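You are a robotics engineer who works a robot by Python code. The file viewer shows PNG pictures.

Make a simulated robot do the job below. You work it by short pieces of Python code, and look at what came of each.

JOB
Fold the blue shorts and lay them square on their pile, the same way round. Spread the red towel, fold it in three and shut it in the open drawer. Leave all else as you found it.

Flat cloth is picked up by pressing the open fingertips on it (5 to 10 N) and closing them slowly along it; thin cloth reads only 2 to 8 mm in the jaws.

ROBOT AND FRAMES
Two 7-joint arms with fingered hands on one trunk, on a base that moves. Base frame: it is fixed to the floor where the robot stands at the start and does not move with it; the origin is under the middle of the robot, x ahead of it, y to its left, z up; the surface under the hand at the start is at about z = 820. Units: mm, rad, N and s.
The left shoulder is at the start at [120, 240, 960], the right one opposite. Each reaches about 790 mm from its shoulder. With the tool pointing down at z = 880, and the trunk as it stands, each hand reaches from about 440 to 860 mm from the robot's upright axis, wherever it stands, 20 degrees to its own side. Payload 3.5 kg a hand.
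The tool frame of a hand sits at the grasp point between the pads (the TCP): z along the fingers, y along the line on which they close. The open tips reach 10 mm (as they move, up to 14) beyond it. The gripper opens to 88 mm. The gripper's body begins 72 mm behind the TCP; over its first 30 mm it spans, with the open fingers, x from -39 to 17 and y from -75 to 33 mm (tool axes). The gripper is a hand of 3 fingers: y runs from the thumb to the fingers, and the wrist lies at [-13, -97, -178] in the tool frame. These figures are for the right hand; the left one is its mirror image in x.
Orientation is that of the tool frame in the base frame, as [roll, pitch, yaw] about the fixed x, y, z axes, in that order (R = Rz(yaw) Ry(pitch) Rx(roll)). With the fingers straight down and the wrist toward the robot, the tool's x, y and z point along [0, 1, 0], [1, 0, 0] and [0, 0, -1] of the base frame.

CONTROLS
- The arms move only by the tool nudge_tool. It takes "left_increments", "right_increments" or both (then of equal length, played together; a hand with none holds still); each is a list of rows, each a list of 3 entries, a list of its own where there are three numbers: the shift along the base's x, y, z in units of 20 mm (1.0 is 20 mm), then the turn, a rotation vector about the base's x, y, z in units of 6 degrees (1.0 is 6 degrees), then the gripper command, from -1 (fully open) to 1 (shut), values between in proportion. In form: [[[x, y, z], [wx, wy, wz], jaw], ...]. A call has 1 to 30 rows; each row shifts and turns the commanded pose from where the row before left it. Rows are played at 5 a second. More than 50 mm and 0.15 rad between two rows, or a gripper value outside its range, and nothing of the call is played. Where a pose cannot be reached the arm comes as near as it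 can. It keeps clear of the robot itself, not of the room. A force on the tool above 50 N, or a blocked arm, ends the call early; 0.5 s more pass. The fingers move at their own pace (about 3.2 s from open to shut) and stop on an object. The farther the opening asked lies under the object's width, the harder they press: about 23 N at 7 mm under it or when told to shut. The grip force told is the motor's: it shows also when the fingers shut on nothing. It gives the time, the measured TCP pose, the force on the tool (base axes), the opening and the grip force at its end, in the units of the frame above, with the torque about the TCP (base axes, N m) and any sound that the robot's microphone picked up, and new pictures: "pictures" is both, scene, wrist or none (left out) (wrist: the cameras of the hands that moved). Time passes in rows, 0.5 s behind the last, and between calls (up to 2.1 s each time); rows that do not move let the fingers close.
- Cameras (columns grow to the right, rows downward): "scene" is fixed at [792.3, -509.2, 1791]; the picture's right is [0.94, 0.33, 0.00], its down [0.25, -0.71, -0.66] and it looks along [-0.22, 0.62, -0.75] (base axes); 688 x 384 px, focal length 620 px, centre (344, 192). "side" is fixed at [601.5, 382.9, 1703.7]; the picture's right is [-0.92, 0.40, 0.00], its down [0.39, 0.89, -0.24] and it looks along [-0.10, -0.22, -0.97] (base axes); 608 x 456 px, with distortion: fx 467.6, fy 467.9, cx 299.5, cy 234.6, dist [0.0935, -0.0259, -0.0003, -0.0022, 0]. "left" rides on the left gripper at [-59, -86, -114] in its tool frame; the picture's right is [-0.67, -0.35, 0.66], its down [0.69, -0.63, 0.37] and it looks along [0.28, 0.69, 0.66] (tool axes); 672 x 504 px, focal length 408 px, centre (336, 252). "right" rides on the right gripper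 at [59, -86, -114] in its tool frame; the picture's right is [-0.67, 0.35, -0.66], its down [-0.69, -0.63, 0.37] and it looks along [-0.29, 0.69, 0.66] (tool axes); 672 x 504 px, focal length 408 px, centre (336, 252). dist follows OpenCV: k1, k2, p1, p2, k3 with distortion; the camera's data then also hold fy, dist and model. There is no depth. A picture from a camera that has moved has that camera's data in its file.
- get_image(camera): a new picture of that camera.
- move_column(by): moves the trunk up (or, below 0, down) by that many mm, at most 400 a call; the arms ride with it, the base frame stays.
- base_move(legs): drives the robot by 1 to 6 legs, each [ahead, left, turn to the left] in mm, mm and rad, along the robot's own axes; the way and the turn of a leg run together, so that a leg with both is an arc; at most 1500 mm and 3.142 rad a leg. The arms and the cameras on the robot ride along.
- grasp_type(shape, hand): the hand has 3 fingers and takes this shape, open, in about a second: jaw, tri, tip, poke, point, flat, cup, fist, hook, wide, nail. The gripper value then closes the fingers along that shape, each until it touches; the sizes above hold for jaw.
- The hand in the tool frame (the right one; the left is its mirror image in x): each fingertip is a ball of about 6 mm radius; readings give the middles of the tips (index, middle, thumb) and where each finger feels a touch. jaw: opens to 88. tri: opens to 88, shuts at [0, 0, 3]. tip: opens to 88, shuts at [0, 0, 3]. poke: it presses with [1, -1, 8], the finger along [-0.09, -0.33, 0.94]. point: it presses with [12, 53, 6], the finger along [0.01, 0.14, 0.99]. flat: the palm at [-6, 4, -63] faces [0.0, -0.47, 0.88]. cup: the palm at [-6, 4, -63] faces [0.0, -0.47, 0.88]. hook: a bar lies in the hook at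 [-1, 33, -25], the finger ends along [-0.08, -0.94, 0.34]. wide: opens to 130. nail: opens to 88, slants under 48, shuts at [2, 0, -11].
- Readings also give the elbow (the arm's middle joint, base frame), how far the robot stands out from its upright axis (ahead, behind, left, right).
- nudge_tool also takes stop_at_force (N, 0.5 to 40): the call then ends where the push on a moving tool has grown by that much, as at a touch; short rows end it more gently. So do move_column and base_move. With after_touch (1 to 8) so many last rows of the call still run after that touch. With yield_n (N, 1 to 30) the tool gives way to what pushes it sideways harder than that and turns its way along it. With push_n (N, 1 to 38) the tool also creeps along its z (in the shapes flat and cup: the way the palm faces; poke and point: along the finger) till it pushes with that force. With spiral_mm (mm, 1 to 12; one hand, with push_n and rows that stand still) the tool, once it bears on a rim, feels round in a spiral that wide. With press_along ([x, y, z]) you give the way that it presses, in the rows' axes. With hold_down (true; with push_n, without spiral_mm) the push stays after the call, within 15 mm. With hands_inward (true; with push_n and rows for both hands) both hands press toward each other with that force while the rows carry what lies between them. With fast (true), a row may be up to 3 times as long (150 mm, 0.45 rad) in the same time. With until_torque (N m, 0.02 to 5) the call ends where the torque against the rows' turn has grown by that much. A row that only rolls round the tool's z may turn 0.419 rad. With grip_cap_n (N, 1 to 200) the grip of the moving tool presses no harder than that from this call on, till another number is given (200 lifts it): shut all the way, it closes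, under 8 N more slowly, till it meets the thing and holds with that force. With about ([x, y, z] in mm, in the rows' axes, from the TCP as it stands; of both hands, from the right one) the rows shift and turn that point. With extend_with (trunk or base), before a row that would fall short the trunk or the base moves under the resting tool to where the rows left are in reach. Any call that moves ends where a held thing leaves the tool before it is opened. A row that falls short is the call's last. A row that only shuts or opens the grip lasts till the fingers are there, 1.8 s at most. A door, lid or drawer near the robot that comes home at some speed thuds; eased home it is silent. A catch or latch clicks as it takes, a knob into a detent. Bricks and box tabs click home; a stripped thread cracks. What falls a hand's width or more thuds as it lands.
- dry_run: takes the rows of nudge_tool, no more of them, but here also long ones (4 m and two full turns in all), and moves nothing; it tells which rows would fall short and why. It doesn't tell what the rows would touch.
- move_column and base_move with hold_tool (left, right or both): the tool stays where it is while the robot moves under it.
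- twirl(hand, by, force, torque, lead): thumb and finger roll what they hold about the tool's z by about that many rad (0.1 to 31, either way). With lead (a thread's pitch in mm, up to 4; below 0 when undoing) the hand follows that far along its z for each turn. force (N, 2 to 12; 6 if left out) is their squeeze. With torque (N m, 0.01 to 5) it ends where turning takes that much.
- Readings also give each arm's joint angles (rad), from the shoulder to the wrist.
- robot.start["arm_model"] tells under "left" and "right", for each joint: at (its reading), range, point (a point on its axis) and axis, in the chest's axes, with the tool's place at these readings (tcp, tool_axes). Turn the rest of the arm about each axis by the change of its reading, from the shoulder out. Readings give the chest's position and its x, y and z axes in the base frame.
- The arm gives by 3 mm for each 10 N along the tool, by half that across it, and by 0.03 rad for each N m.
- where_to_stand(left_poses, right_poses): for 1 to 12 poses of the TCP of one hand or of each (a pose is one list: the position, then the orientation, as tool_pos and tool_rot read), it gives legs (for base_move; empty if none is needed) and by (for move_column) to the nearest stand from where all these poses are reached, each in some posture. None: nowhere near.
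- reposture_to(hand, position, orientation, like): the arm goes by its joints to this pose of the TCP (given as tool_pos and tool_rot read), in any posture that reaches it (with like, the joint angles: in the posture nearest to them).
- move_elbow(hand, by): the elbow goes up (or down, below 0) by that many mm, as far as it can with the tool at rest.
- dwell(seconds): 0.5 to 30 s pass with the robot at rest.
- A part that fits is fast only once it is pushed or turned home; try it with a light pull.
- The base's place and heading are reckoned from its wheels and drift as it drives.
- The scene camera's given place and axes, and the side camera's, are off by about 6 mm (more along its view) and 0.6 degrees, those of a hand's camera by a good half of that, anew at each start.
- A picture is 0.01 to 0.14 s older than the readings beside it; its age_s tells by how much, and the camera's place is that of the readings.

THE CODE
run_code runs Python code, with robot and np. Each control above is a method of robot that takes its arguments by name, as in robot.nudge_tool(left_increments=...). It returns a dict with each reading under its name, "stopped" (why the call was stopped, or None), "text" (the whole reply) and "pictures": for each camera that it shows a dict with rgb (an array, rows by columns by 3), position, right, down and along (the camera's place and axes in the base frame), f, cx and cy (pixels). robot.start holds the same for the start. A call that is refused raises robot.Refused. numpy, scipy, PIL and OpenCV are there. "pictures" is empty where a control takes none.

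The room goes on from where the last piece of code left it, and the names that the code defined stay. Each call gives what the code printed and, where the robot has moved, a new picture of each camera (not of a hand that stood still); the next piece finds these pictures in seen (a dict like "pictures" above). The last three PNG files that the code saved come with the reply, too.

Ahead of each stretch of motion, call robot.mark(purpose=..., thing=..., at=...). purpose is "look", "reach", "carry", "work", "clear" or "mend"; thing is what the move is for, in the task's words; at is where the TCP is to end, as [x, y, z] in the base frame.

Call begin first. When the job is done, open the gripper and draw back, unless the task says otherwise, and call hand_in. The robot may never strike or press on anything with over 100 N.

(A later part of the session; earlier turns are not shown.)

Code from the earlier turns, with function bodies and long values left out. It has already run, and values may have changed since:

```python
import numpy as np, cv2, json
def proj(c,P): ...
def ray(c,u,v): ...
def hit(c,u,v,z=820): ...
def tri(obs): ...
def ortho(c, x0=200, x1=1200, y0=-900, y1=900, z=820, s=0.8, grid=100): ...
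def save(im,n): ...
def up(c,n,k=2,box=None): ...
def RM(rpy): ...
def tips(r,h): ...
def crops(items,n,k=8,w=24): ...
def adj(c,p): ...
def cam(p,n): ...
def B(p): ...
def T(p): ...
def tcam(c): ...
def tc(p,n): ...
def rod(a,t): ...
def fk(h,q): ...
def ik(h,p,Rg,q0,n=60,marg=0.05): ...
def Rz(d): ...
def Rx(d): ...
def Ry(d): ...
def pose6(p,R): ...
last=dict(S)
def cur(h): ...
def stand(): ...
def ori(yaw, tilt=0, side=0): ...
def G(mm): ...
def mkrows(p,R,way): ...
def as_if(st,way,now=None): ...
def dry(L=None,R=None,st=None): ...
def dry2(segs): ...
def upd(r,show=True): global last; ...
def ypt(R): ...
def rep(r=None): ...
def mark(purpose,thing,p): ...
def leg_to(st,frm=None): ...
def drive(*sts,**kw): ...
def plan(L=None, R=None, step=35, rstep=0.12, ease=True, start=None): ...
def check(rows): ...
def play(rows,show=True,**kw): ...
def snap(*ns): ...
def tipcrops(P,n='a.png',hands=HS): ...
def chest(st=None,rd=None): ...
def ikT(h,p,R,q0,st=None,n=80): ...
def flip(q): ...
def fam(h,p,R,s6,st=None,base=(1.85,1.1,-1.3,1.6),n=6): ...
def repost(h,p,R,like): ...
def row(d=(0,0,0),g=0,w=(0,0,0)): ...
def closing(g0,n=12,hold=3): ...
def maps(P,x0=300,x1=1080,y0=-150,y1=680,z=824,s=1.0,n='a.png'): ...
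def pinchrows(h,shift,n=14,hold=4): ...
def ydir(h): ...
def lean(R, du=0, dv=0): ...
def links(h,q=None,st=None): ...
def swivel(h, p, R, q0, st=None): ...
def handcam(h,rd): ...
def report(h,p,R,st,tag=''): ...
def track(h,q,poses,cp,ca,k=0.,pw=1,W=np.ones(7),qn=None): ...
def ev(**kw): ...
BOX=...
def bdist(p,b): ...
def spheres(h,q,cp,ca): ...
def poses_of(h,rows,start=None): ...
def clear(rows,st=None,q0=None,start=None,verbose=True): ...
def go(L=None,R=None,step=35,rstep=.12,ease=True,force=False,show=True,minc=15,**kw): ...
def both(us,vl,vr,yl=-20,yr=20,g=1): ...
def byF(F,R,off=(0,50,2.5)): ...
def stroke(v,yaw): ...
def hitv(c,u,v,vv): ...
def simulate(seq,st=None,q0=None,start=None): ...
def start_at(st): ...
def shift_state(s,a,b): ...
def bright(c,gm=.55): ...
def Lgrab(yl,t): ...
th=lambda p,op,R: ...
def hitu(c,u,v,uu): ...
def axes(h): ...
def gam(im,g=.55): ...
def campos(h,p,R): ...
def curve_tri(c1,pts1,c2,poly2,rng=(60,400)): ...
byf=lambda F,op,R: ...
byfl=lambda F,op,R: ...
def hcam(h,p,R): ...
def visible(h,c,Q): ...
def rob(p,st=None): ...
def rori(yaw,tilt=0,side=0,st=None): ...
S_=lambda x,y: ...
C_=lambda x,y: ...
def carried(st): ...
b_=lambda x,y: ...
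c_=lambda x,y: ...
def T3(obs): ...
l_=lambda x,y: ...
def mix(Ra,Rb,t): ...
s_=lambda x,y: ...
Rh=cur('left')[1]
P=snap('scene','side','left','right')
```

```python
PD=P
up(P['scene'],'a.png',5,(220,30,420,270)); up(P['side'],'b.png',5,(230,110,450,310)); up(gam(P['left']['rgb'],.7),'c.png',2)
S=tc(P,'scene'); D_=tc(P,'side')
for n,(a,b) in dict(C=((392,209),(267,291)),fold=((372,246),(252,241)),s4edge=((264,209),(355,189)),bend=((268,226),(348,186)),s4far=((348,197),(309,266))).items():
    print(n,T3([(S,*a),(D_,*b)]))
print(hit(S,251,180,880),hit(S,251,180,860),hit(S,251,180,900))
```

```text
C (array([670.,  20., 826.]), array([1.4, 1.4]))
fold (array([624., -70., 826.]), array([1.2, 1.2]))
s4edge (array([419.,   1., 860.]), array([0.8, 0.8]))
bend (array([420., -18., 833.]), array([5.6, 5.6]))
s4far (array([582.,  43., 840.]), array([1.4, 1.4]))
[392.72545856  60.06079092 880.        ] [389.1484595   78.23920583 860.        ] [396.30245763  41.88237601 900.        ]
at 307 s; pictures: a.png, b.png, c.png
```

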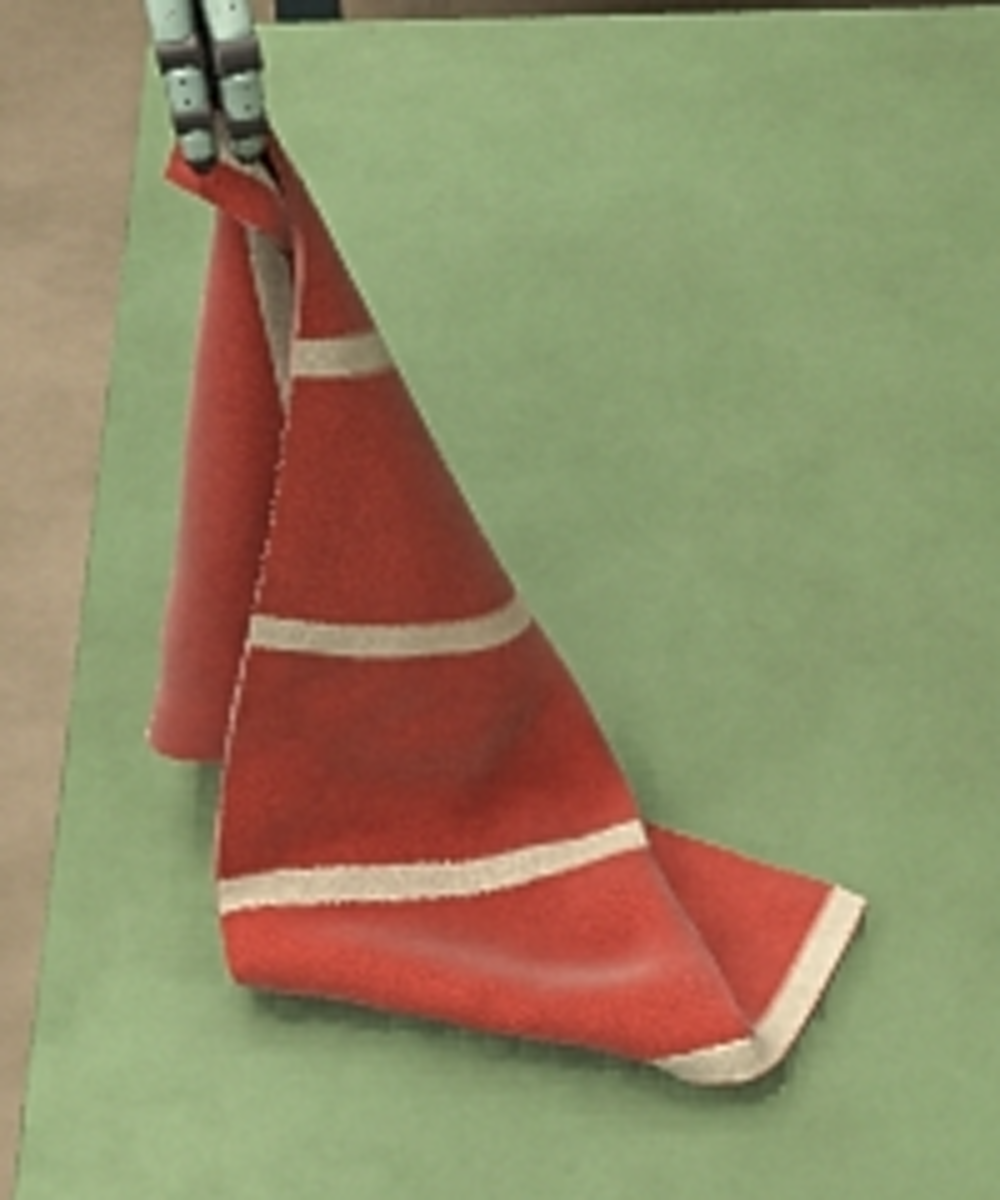

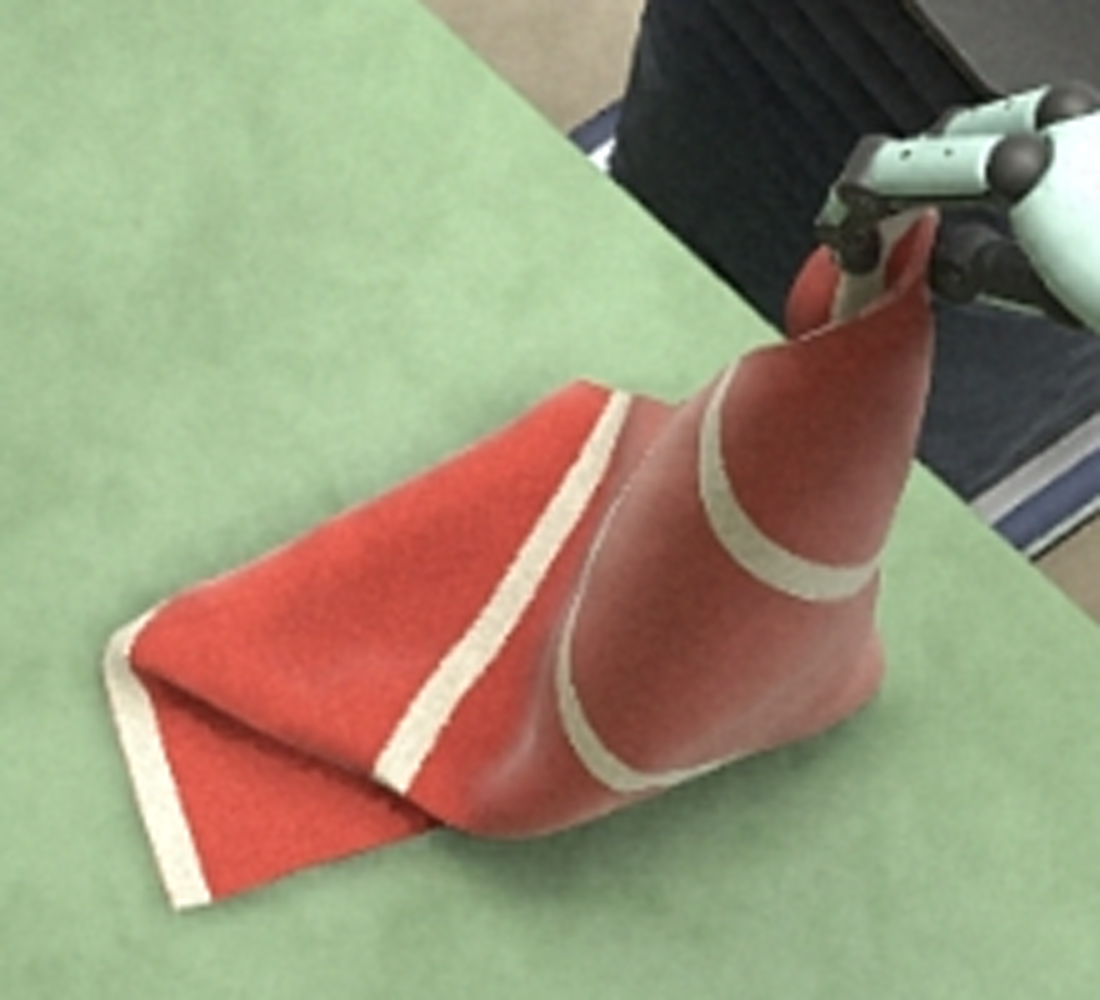

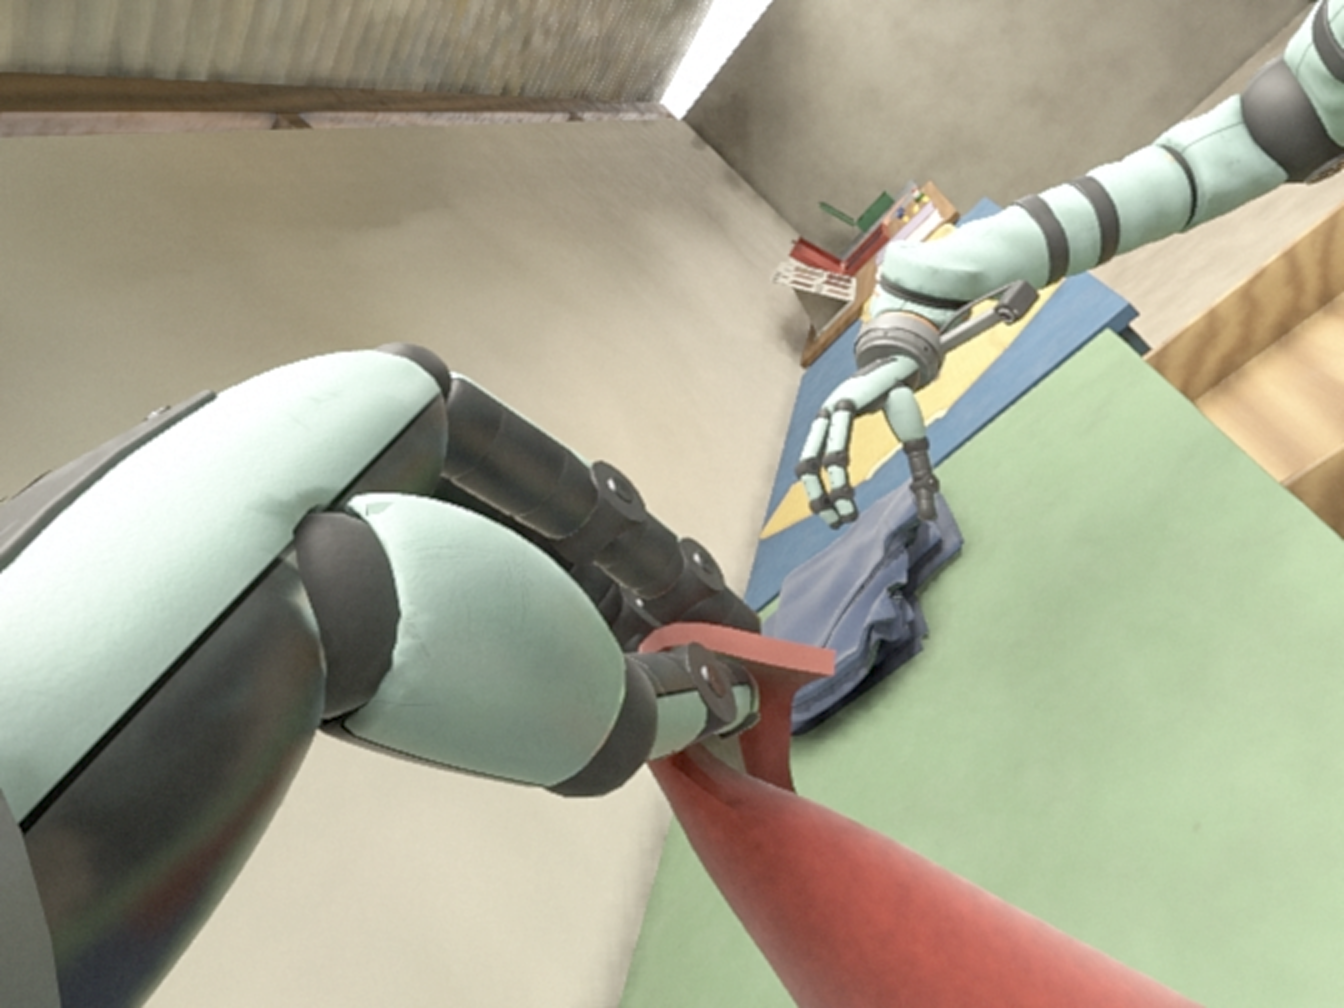

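```python
Ra=ori(-80,35)
way=[((500,210,1165),Ra,1),((560,330,1110),Ra,1),((595,400,1030),Ra,1)]
simulate([('drag',way,None)])
print(check(plan(L=way)))
```

```text
drag
  clr left (168, 'elbow', 'table', 8) elbow end [ 363.  377. 1129.] q [1.38, 1.24, 0.3, 0.05, 2.84, -2.84, -0.08] margin 0.02 err 104
(False, 'left hand would fall short: row 7, 8, 9, 10, 11, 12, 14 (row 7: joint 5 at its end (1 is at the shoulder); short by 11.0 mm and 0.0 rad; the last pose is in reach with the trunk moved by -50.0 mm; with extend_with the robot looks for a place from which the rows are in reach)')
at 309 s; pictures: scene, side
```

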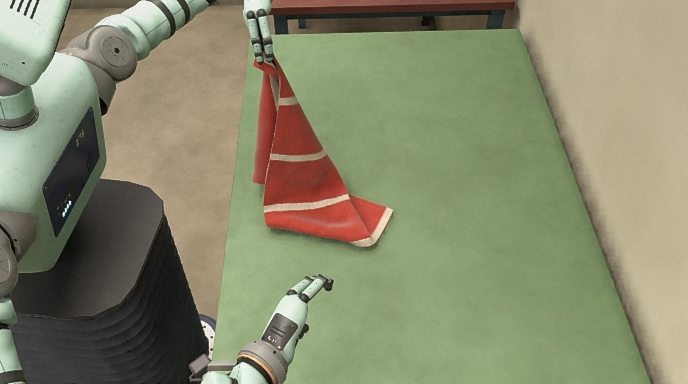

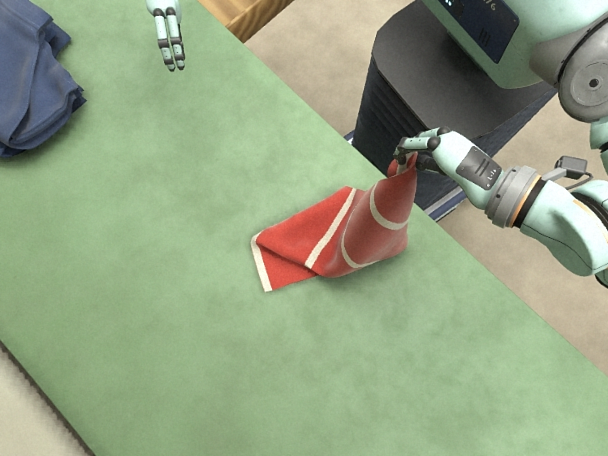

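```python
for ys in [(-68,-55,-48),(-62,-48,-40)]:
    way=[((505,205,1165),ori(ys[0],35),1),((560,320,1115),ori(ys[1],35),1),((595,390,1035),ori(ys[2],35),1)]
    simulate([('drag',way,None)])
    print(check(plan(L=way)))
```

```text
drag
  clr left (142, 'elbow', 'table', 13) elbow end [242. 444. 996.] q [0.36, 1.2, 0.58, 1.3, 2.47, -1.61, -0.43] margin 0.18 err 0
(True, 'every row is in reach')
drag
  clr left (139, 'elbow', 'table', 13) elbow end [225. 446. 982.] q [0.28, 1.16, 0.65, 1.45, 2.29, -1.46, -0.34] margin 0.28 err 0
(True, 'every row is in reach')
at 310 s; pictures: scene, side
```

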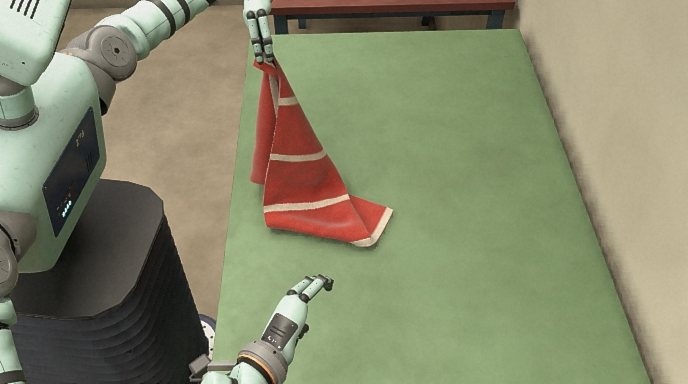

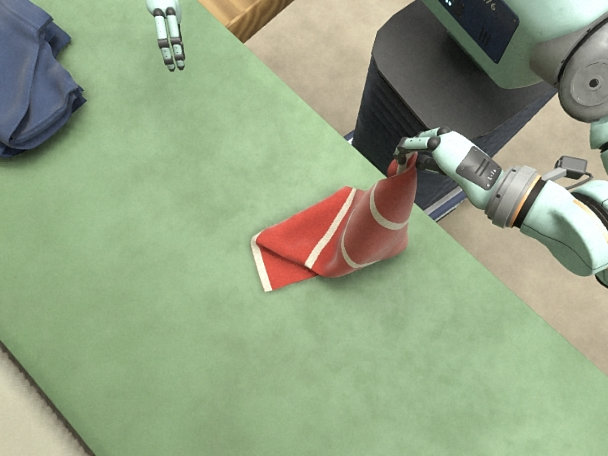

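```python
mark('work','red towel',(560,320,1135))
r=go(L=[((505,205,1165),ori(-68,35),1),((560,320,1135),ori(-55,35),1)],step=25)
P=snap('scene','side','left','right')
up(P['scene'],'a.png',4,(220,0,460,270)); up(P['side'],'b.png',4,(230,130,500,400)); up(P['right'],'c.png',1.5)
```

```text
t 313.4 stopped: None stand [ 12.2 -45.9  -9.5] chest [59.4, -30.2, 1095.1]
  left [ 560.2  321.  1135. ] [-54.7  34.9  -0.6] F [-0.7 -4.1 -2.8] gap 0.0 grip 22.9 q [0.38, 1.38, 0.59, 1.49, 2.62, -1.59, -0.2]
  right [ 520.3 -329.1 1030.5] [54.9 44.9  0. ] F [-0.1  0.6  0.8] gap 57.5 grip 0.0 q [0.72, 1.06, -0.14, 1.78, 2.36, -0.98, -0.53]
  > t: 313.4
  > left_tool_pos: [405.8, 502.2, 1135.0]
  > left_tool_rot: [2.533, 0.009, 0.98]
  > left_ft_force: [0.8, -4.1, -2.8]
  > left_moment: [0.0, -0.26, 0.41]
  > left_finger_gap: 0.0
  > left_grasp_force: 22.9
  > left_shape: jaw
  > left_fingertips: [[-5.0, 5.0, 4.0], [10.1, 3.5, 2.2], [1.9, -3.9, 1.9]]
  > left_joint angles: [0.379, 1.379, 0.586, 1.491, 2.618, -1.592, -0.199]
  > left_elbow: [59.0, 514.0, 1048.0]
  > right_tool_pos: [604.2, -118.1, 1030.5]
  > right_tool_rot: [2.358, 0.0, 2.899]
  > right_ft_force: [-0.3, 0.5, 0.8]
  > right_moment: [-0.39, -0.16, -0.02]
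  > right_finger_gap: 57.5
  > right_grasp_force: 0.0
  > right_shape: jaw
  > right_fingertips: [[4.5, 33.8, 4.0], [-9.2, 33.7, 3.4], [-0.3, -35.8, 3.3]]
  > right_joint angles: [0.721, 1.063, -0.138, 1.782, 2.358, -0.981, -0.532]
  > right_elbow: [350.0, -459.0, 976.0]
  > left joints allow a turn about the tool's z of: [0.349, -2.967]
  > trunk travel left (down, up): [-173.0, 281.0]
  > robot x, y, heading: [28.0, -38.4, 0.205]
  > stands out: [580.0, 260.0, 640.0, 550.0]
  > chest position: [59.4, -30.2, 1095.1]
  > chest axes: [[0.9583, 0.196, -0.2082], [-0.2005, 0.9797, -0.0004], [0.2039, 0.0421, 0.9781]]
  > stops so far: 1
at 314 s; pictures: scene, left, side, a.png, b.png, c.png
```

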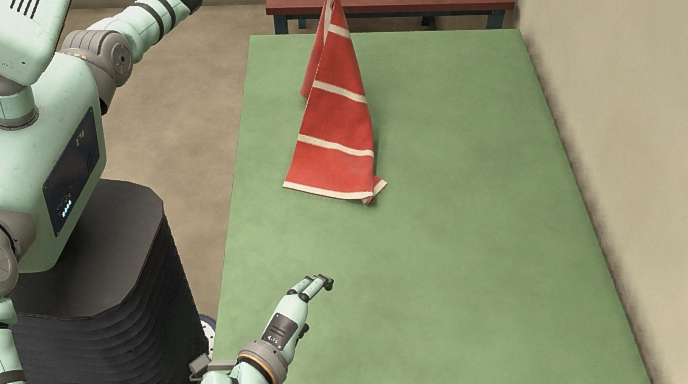

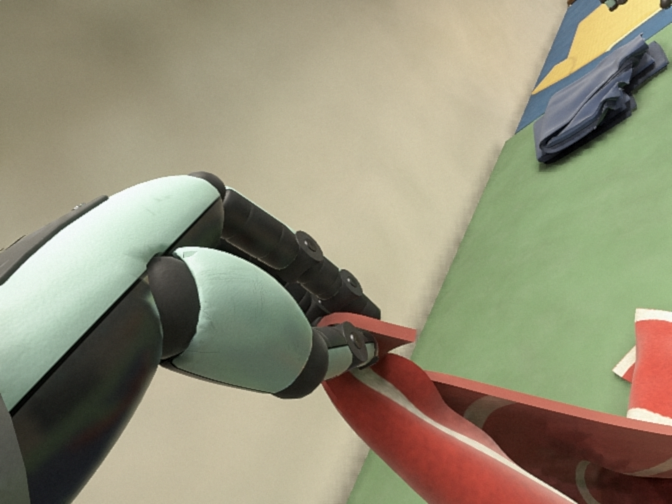

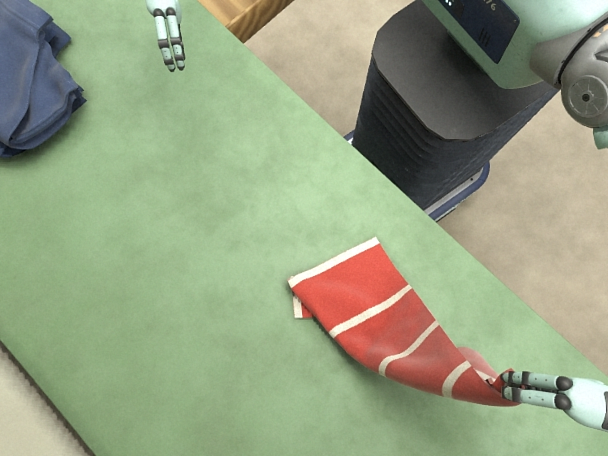

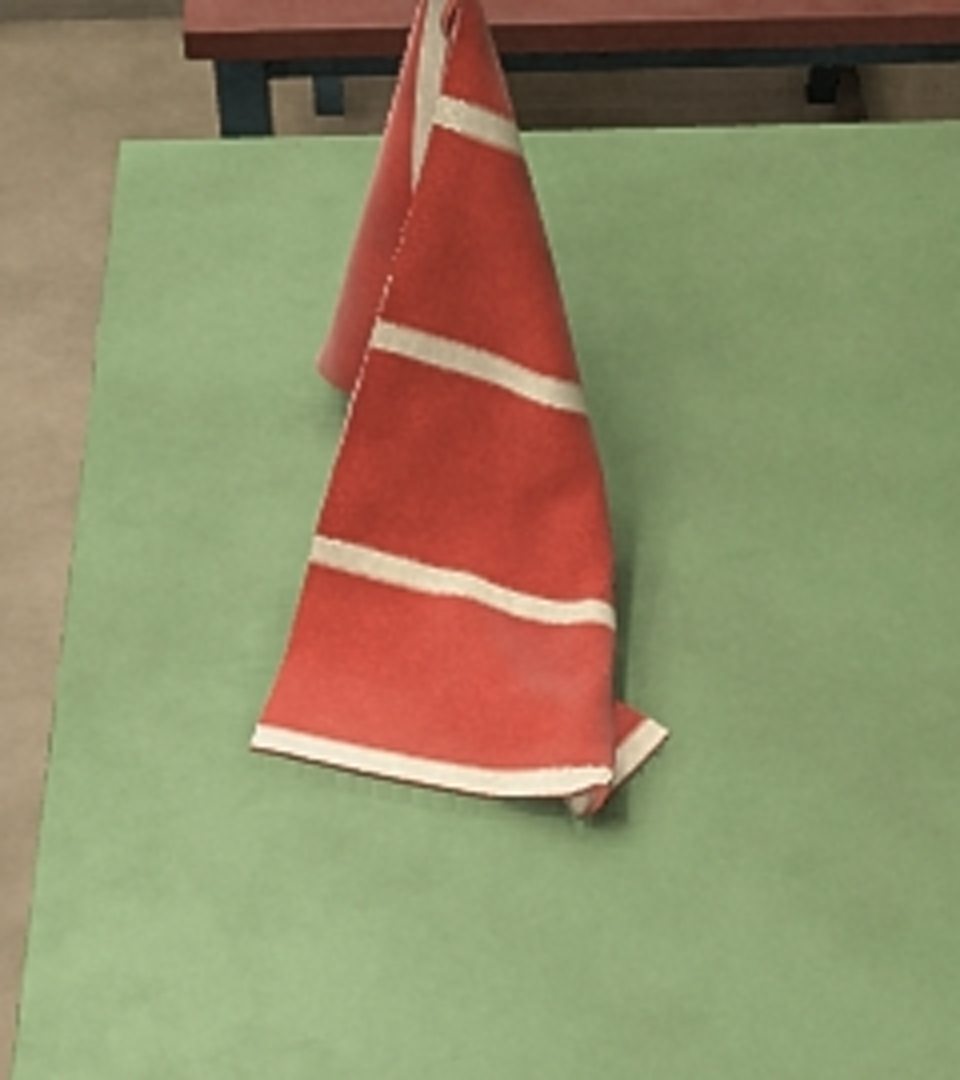

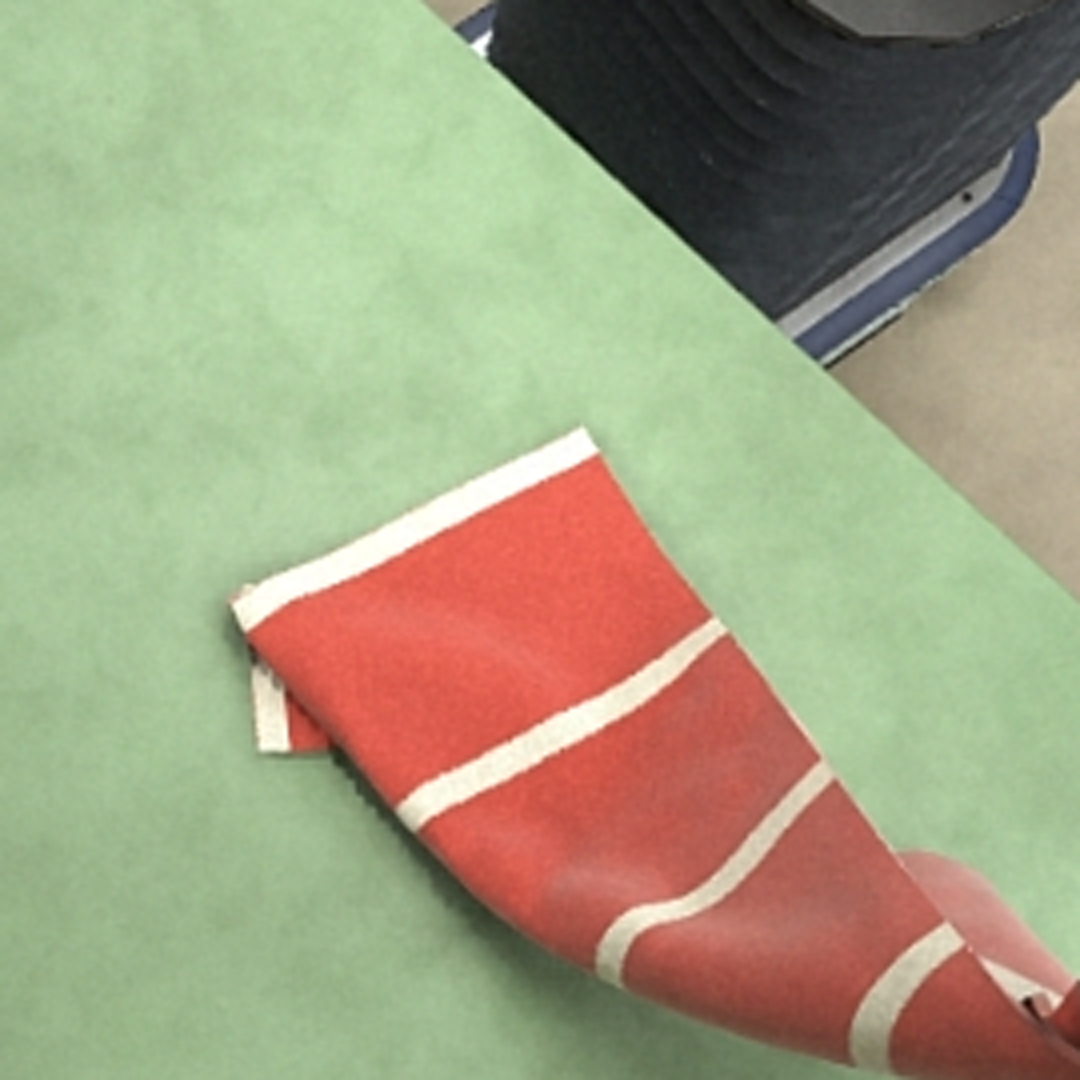

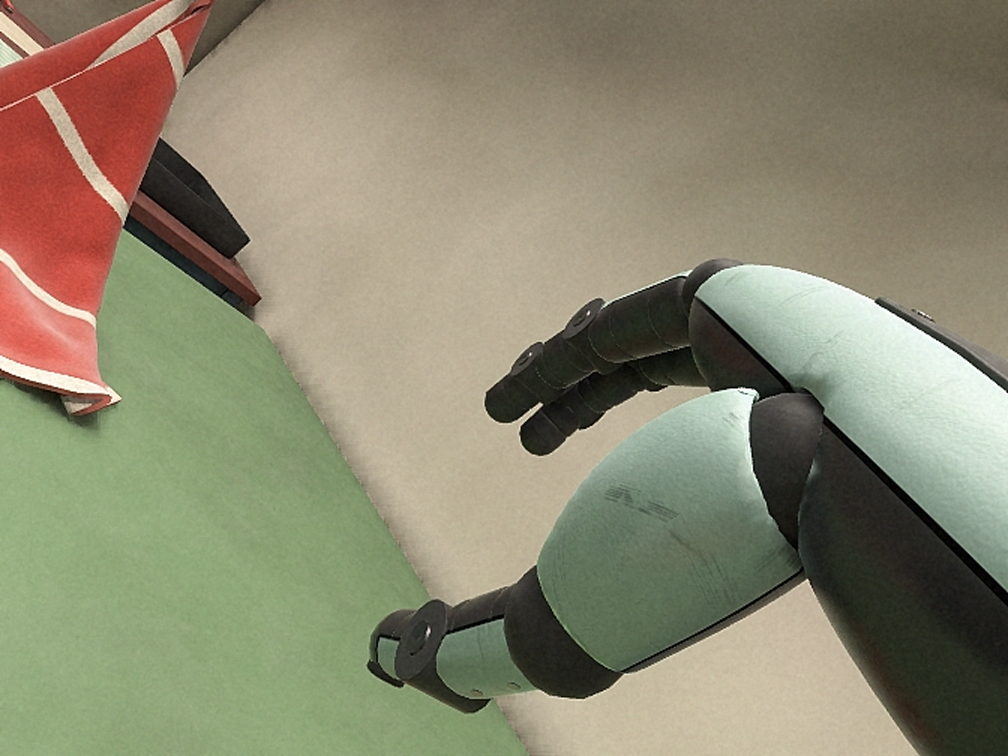

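```python
S=tc(P,'scene'); D_=tc(P,'side')
f=lambda x,y:(220+x/4-.375,y/4-.375); g=lambda x,y:(230+x/4-.375,130+y/4-.375)
for n,(a,b) in dict(D=(f(251,747),g(584,427)),Ds=(f(255,725),g(601,452)),s4=(f(312,548),g(724,626)),s3=(f(375,335),g(832,770)),s2=(f(437,110),g(958,935)),C=(f(668,733),g(259,752)),pl=(f(612,778),g(232,602))).items():
    print(n,T3([(S,*a),(D_,*b)]))
maps(P,380,760,-60,420,826,1.8)
```

```text
D (array([448.,  90., 825.]), array([1.2, 1.2]))
Ds (array([451., 104., 826.]), array([0.3, 0.3]))
s4 (array([480., 199., 862.]), array([1., 1.]))
s3 (array([518., 258., 958.]), array([1.8, 1.8]))
s2 (array([ 553.,  304., 1063.]), array([1.7, 1.7]))
C (array([666.,  91., 825.]), array([0., 0.]))
pl (array([631.,  36., 855.]), array([1.7, 1.7]))
at 314 s; pictures: a.png
```

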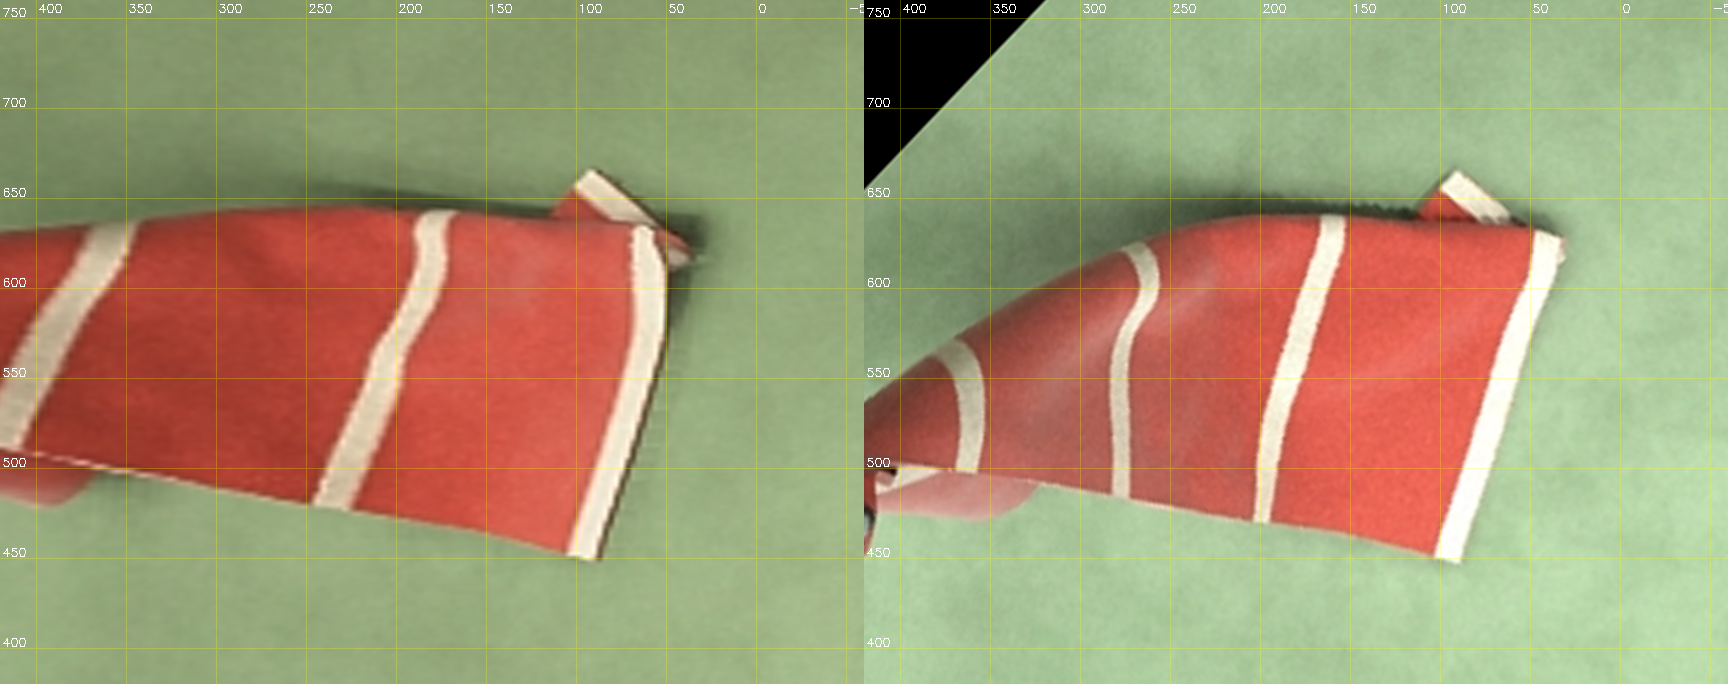

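```python
up(gam(P['left']['rgb'],.7),'a.png',4,(270,260,530,500)); up(gam(P['side']['rgb'],.8),'b.png',8,(440,330,560,430)); 
im1=cv2.resize(gam(PD['scene']['rgb'],.7)[30:120,230:310],None,fx=10,fy=10,interpolation=cv2.INTER_CUBIC)
im2=cv2.resize(gam(PD['side']['rgb'],.7)[120:210,370:450],None,fx=10,fy=10,interpolation=cv2.INTER_CUBIC)
save(np.hstack([im1,im2]),'c.png')
```

```text
at 314 s; pictures: a.png, b.png, c.png
```

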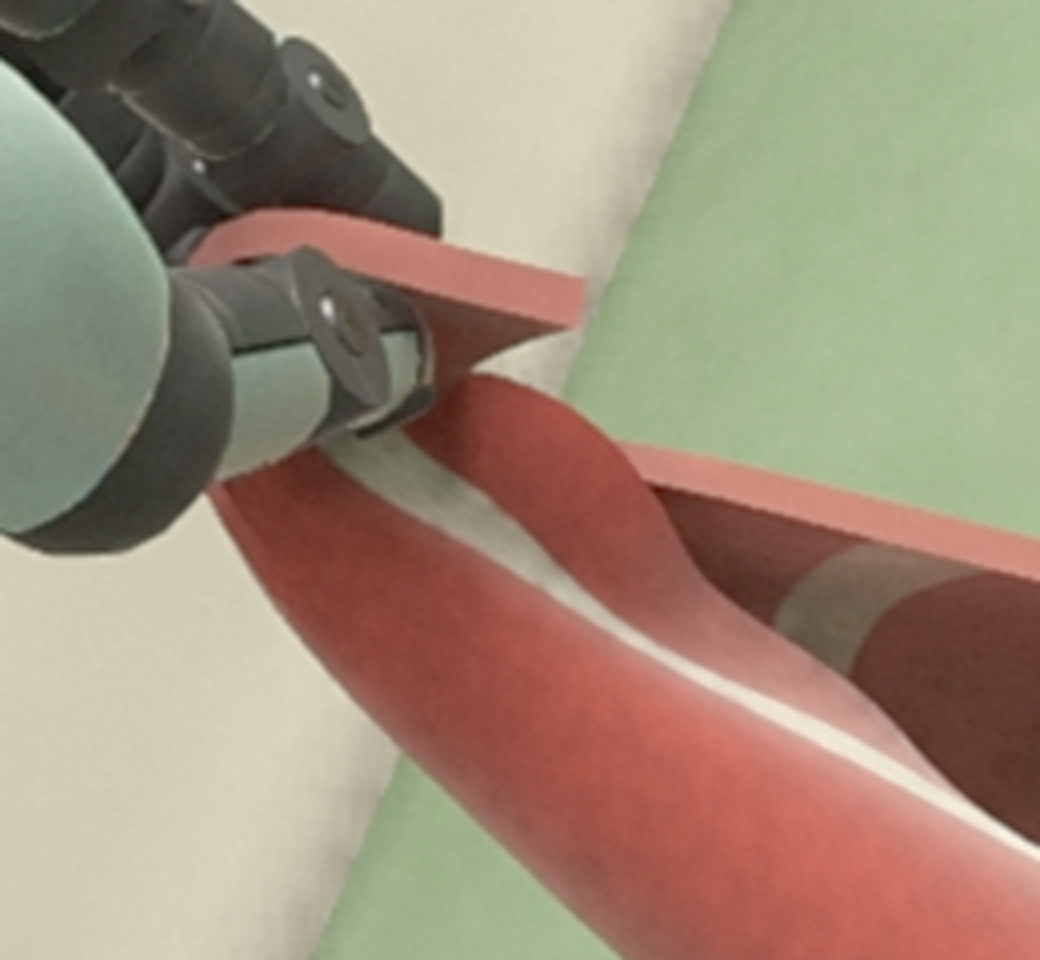

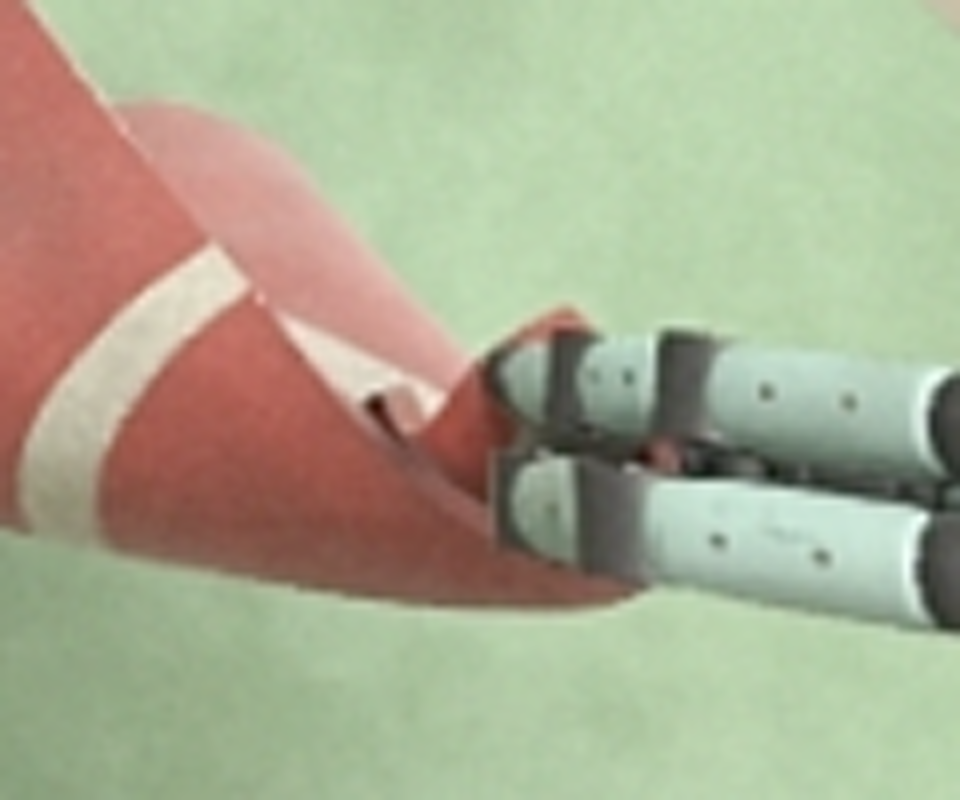

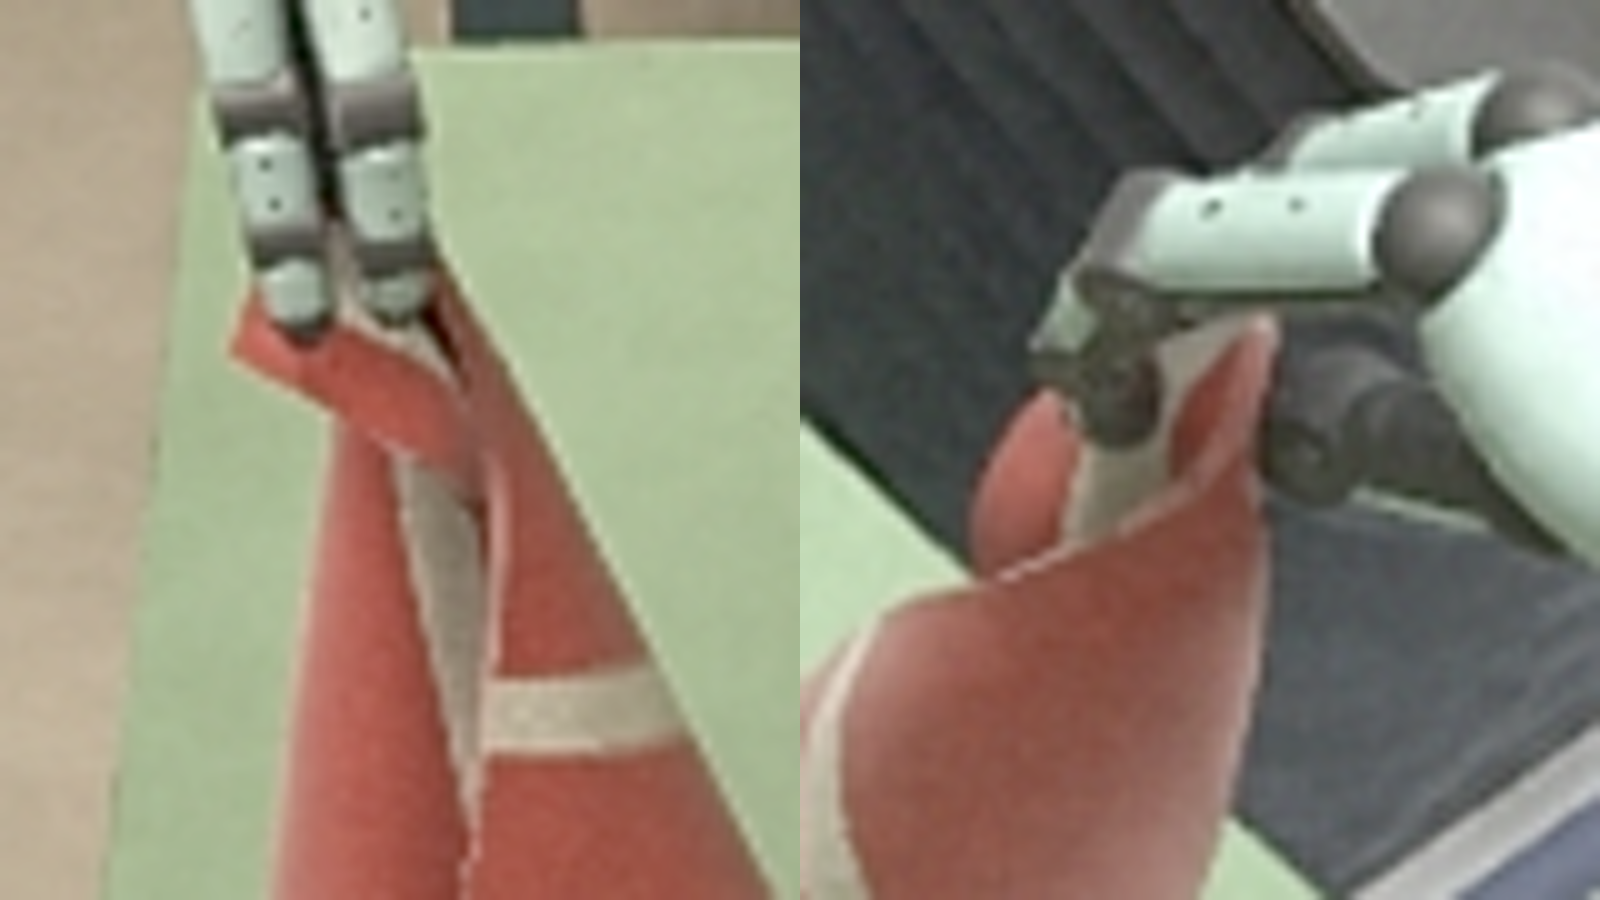

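```python
Dc=np.array([448,90,0.]); es=np.array([.96,-.28,0]); el=np.array([.28,.96,0])
Rd=ori(8,0); op=46
pD=th(Dc+8*es+15*el+[0,0,830],op,Rd); print(pD)
wayR=[((505,-60,960),mix(cur('right')[1],Rd,.7),G(op)),((pD[0],pD[1],862),Rd,G(op))]
q,s=simulate([('toD',None,wayR)]); print(check(plan(R=wayR)))
st=stand()
seq=[('down',None,[((pD[0]+18,pD[1]+2,833),Rd,1)]),
 ('lift',[((600,300,1160),ori(-55,30),1),((740,250,1170),ori(-62,30),1)],[((540,40,1020),ori(20,15),1),((720,-150,1170),ori(35,30),1)]),
 ('lay',[((620,250,1000),ori(-70,20),1),((470,250,862),ori(-75,10),1)],[((600,-150,1000),ori(30,15),1),((470,-150,845),ori(25,5),1)])]
simulate(seq,q0=q,start=s);
```

```text
[488.59777399 106.19601993 833.        ]
toD
  clr right (126, 'cuff', 'table', 15) elbow end [ 346. -203. 1033.] q [1.63, -0.06, -1.23, 1.31, 1.23, -1.79, 1.93] margin 0.34 err 0
(True, 'every row is in reach')
down
  clr right (97, 'cuff', 'table', 2) elbow end [ 341. -196. 1022.] q [1.61, -0.1, -1.26, 1.19, 1.15, -1.66, 1.84] margin 0.31 err 0
lift
  clr left (191, 'elbow', 'table', 0) elbow end [ 403.  318. 1154.] q [1.62, 1.09, -0.2, 0.53, 2.37, -1.97, -0.36] margin 0.02 err 61
  clr right (110, 'cuff', 'table', 0) elbow end [ 357. -363. 1136.] q [1.77, 0.52, -0.62, 0.95, 1.58, -1.12, 0.22] margin 0.33 err 0
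lay
  clr left (199, 'wrist', 'table', 13) elbow end [ 137.  445. 1002.] q [2.95, 2.55, 2.55, 0.05, 2.84, -2.84, 2.98] margin 0.02 err 1138
  clr right (103, 'cuff', 'table', 13) elbow end [ 272. -475.  976.] q [1.13, 0.78, -1.01, 2.14, 1.08, -1.5, 1.34] margin 0.38 err 0
at 315 s; pictures: scene, side
```

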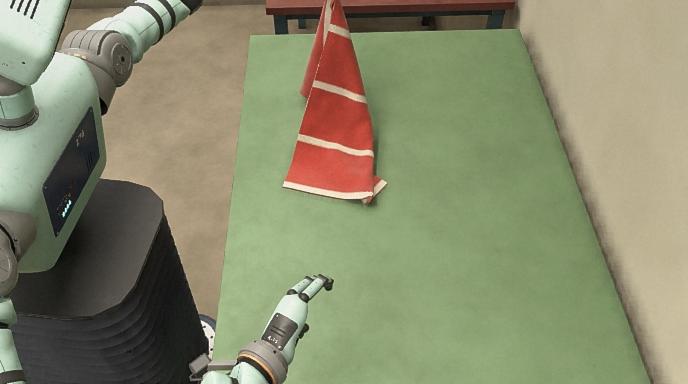

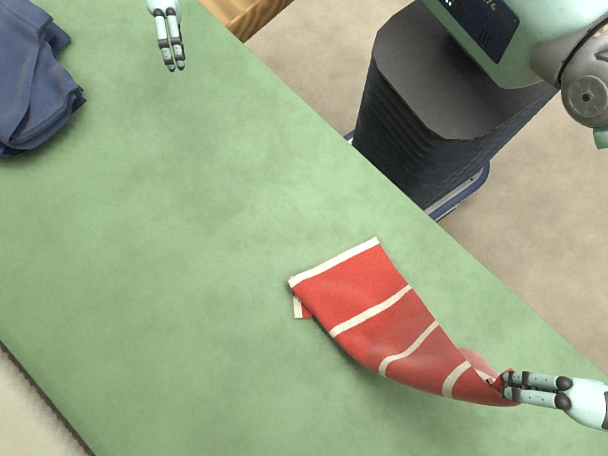

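```python
mark('reach','red towel',pD)
r=go(R=wayR)
P=snap('scene','side','left','right')
print(T(tips(last,'right')).round(1))
up(P['right'],'c.png',1.5)
c=tc(P,'right'); save(np.hstack([ortho(c,400,600,20,220,824,4,20),ortho(tc(P,'side'),400,600,20,220,824,4,20)]),'a.png')
```

```text
t 319.4 stopped: None stand [ 12.2 -45.9  -9.5] chest [59.4, -29.1, 1094.9]
  left [ 560.3  321.5 1134.8] [-54.7  34.9  -0.6] F [-0.4 -2.  -4.1] gap 0.0 grip 23.1 q [0.38, 1.38, 0.59, 1.49, 2.62, -1.59, -0.2]
  right [488.6 106.  861.6] [8.  0.1 0. ] F [ 1.6  1.9 -0.4] gap 46.3 grip 0.0 q [1.65, -0.05, -1.24, 1.33, 1.24, -1.78, 1.95]
  > t: 319.4
  > left_tool_pos: [405.7, 502.7, 1134.8]
  > left_tool_rot: [2.533, 0.009, 0.98]
  > left_ft_force: [0.4, -2.0, -4.1]
  > left_moment: [-0.24, -0.39, 0.28]
  > left_finger_gap: 0.0
  > left_grasp_force: 23.1
  > left_shape: jaw
  > left_fingertips: [[-5.0, 5.0, 4.0], [10.1, 3.5, 2.2], [1.9, -3.9, 1.9]]
  > left_joint angles: [0.379, 1.381, 0.586, 1.492, 2.616, -1.592, -0.197]
  > left_elbow: [58.0, 514.0, 1048.0]
  > right_tool_pos: [416.9, 275.9, 861.6]
  > right_tool_rot: [3.14, 0.0, 2.082]
  > right_ft_force: [0.8, 2.3, -0.4]
  > right_moment: [-0.3, 0.07, 0.02]
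  > right_finger_gap: 46.3
  > right_grasp_force: 0.0
  > right_shape: jaw
  > right_fingertips: [[5.2, 28.5, 4.3], [-8.6, 30.0, 2.7], [0.2, -30.2, 2.8]]
  > right_joint angles: [1.646, -0.052, -1.243, 1.33, 1.244, -1.785, 1.946]
  > right_elbow: [398.0, -65.0, 1036.0]
  > right joints allow a turn about the tool's z of: [0.349, -1.92]
  > trunk travel left (down, up): [-173.0, 281.0]
  > robot x, y, heading: [28.0, -38.4, 0.205]
  > stands out: [510.0, 260.0, 640.0, 310.0]
  > chest position: [59.4, -29.1, 1094.9]
  > chest axes: [[0.9582, 0.1958, -0.2086], [-0.2005, 0.9797, -0.0013], [0.2042, 0.043, 0.978]]
  > stops so far: 1
[[ 571.5  377.  1110.4]
 [ 257.7  157.1  489.8]
 [ 390.5  261.3  858.8]]
at 319 s; pictures: scene, right, side, c.png, a.png
```

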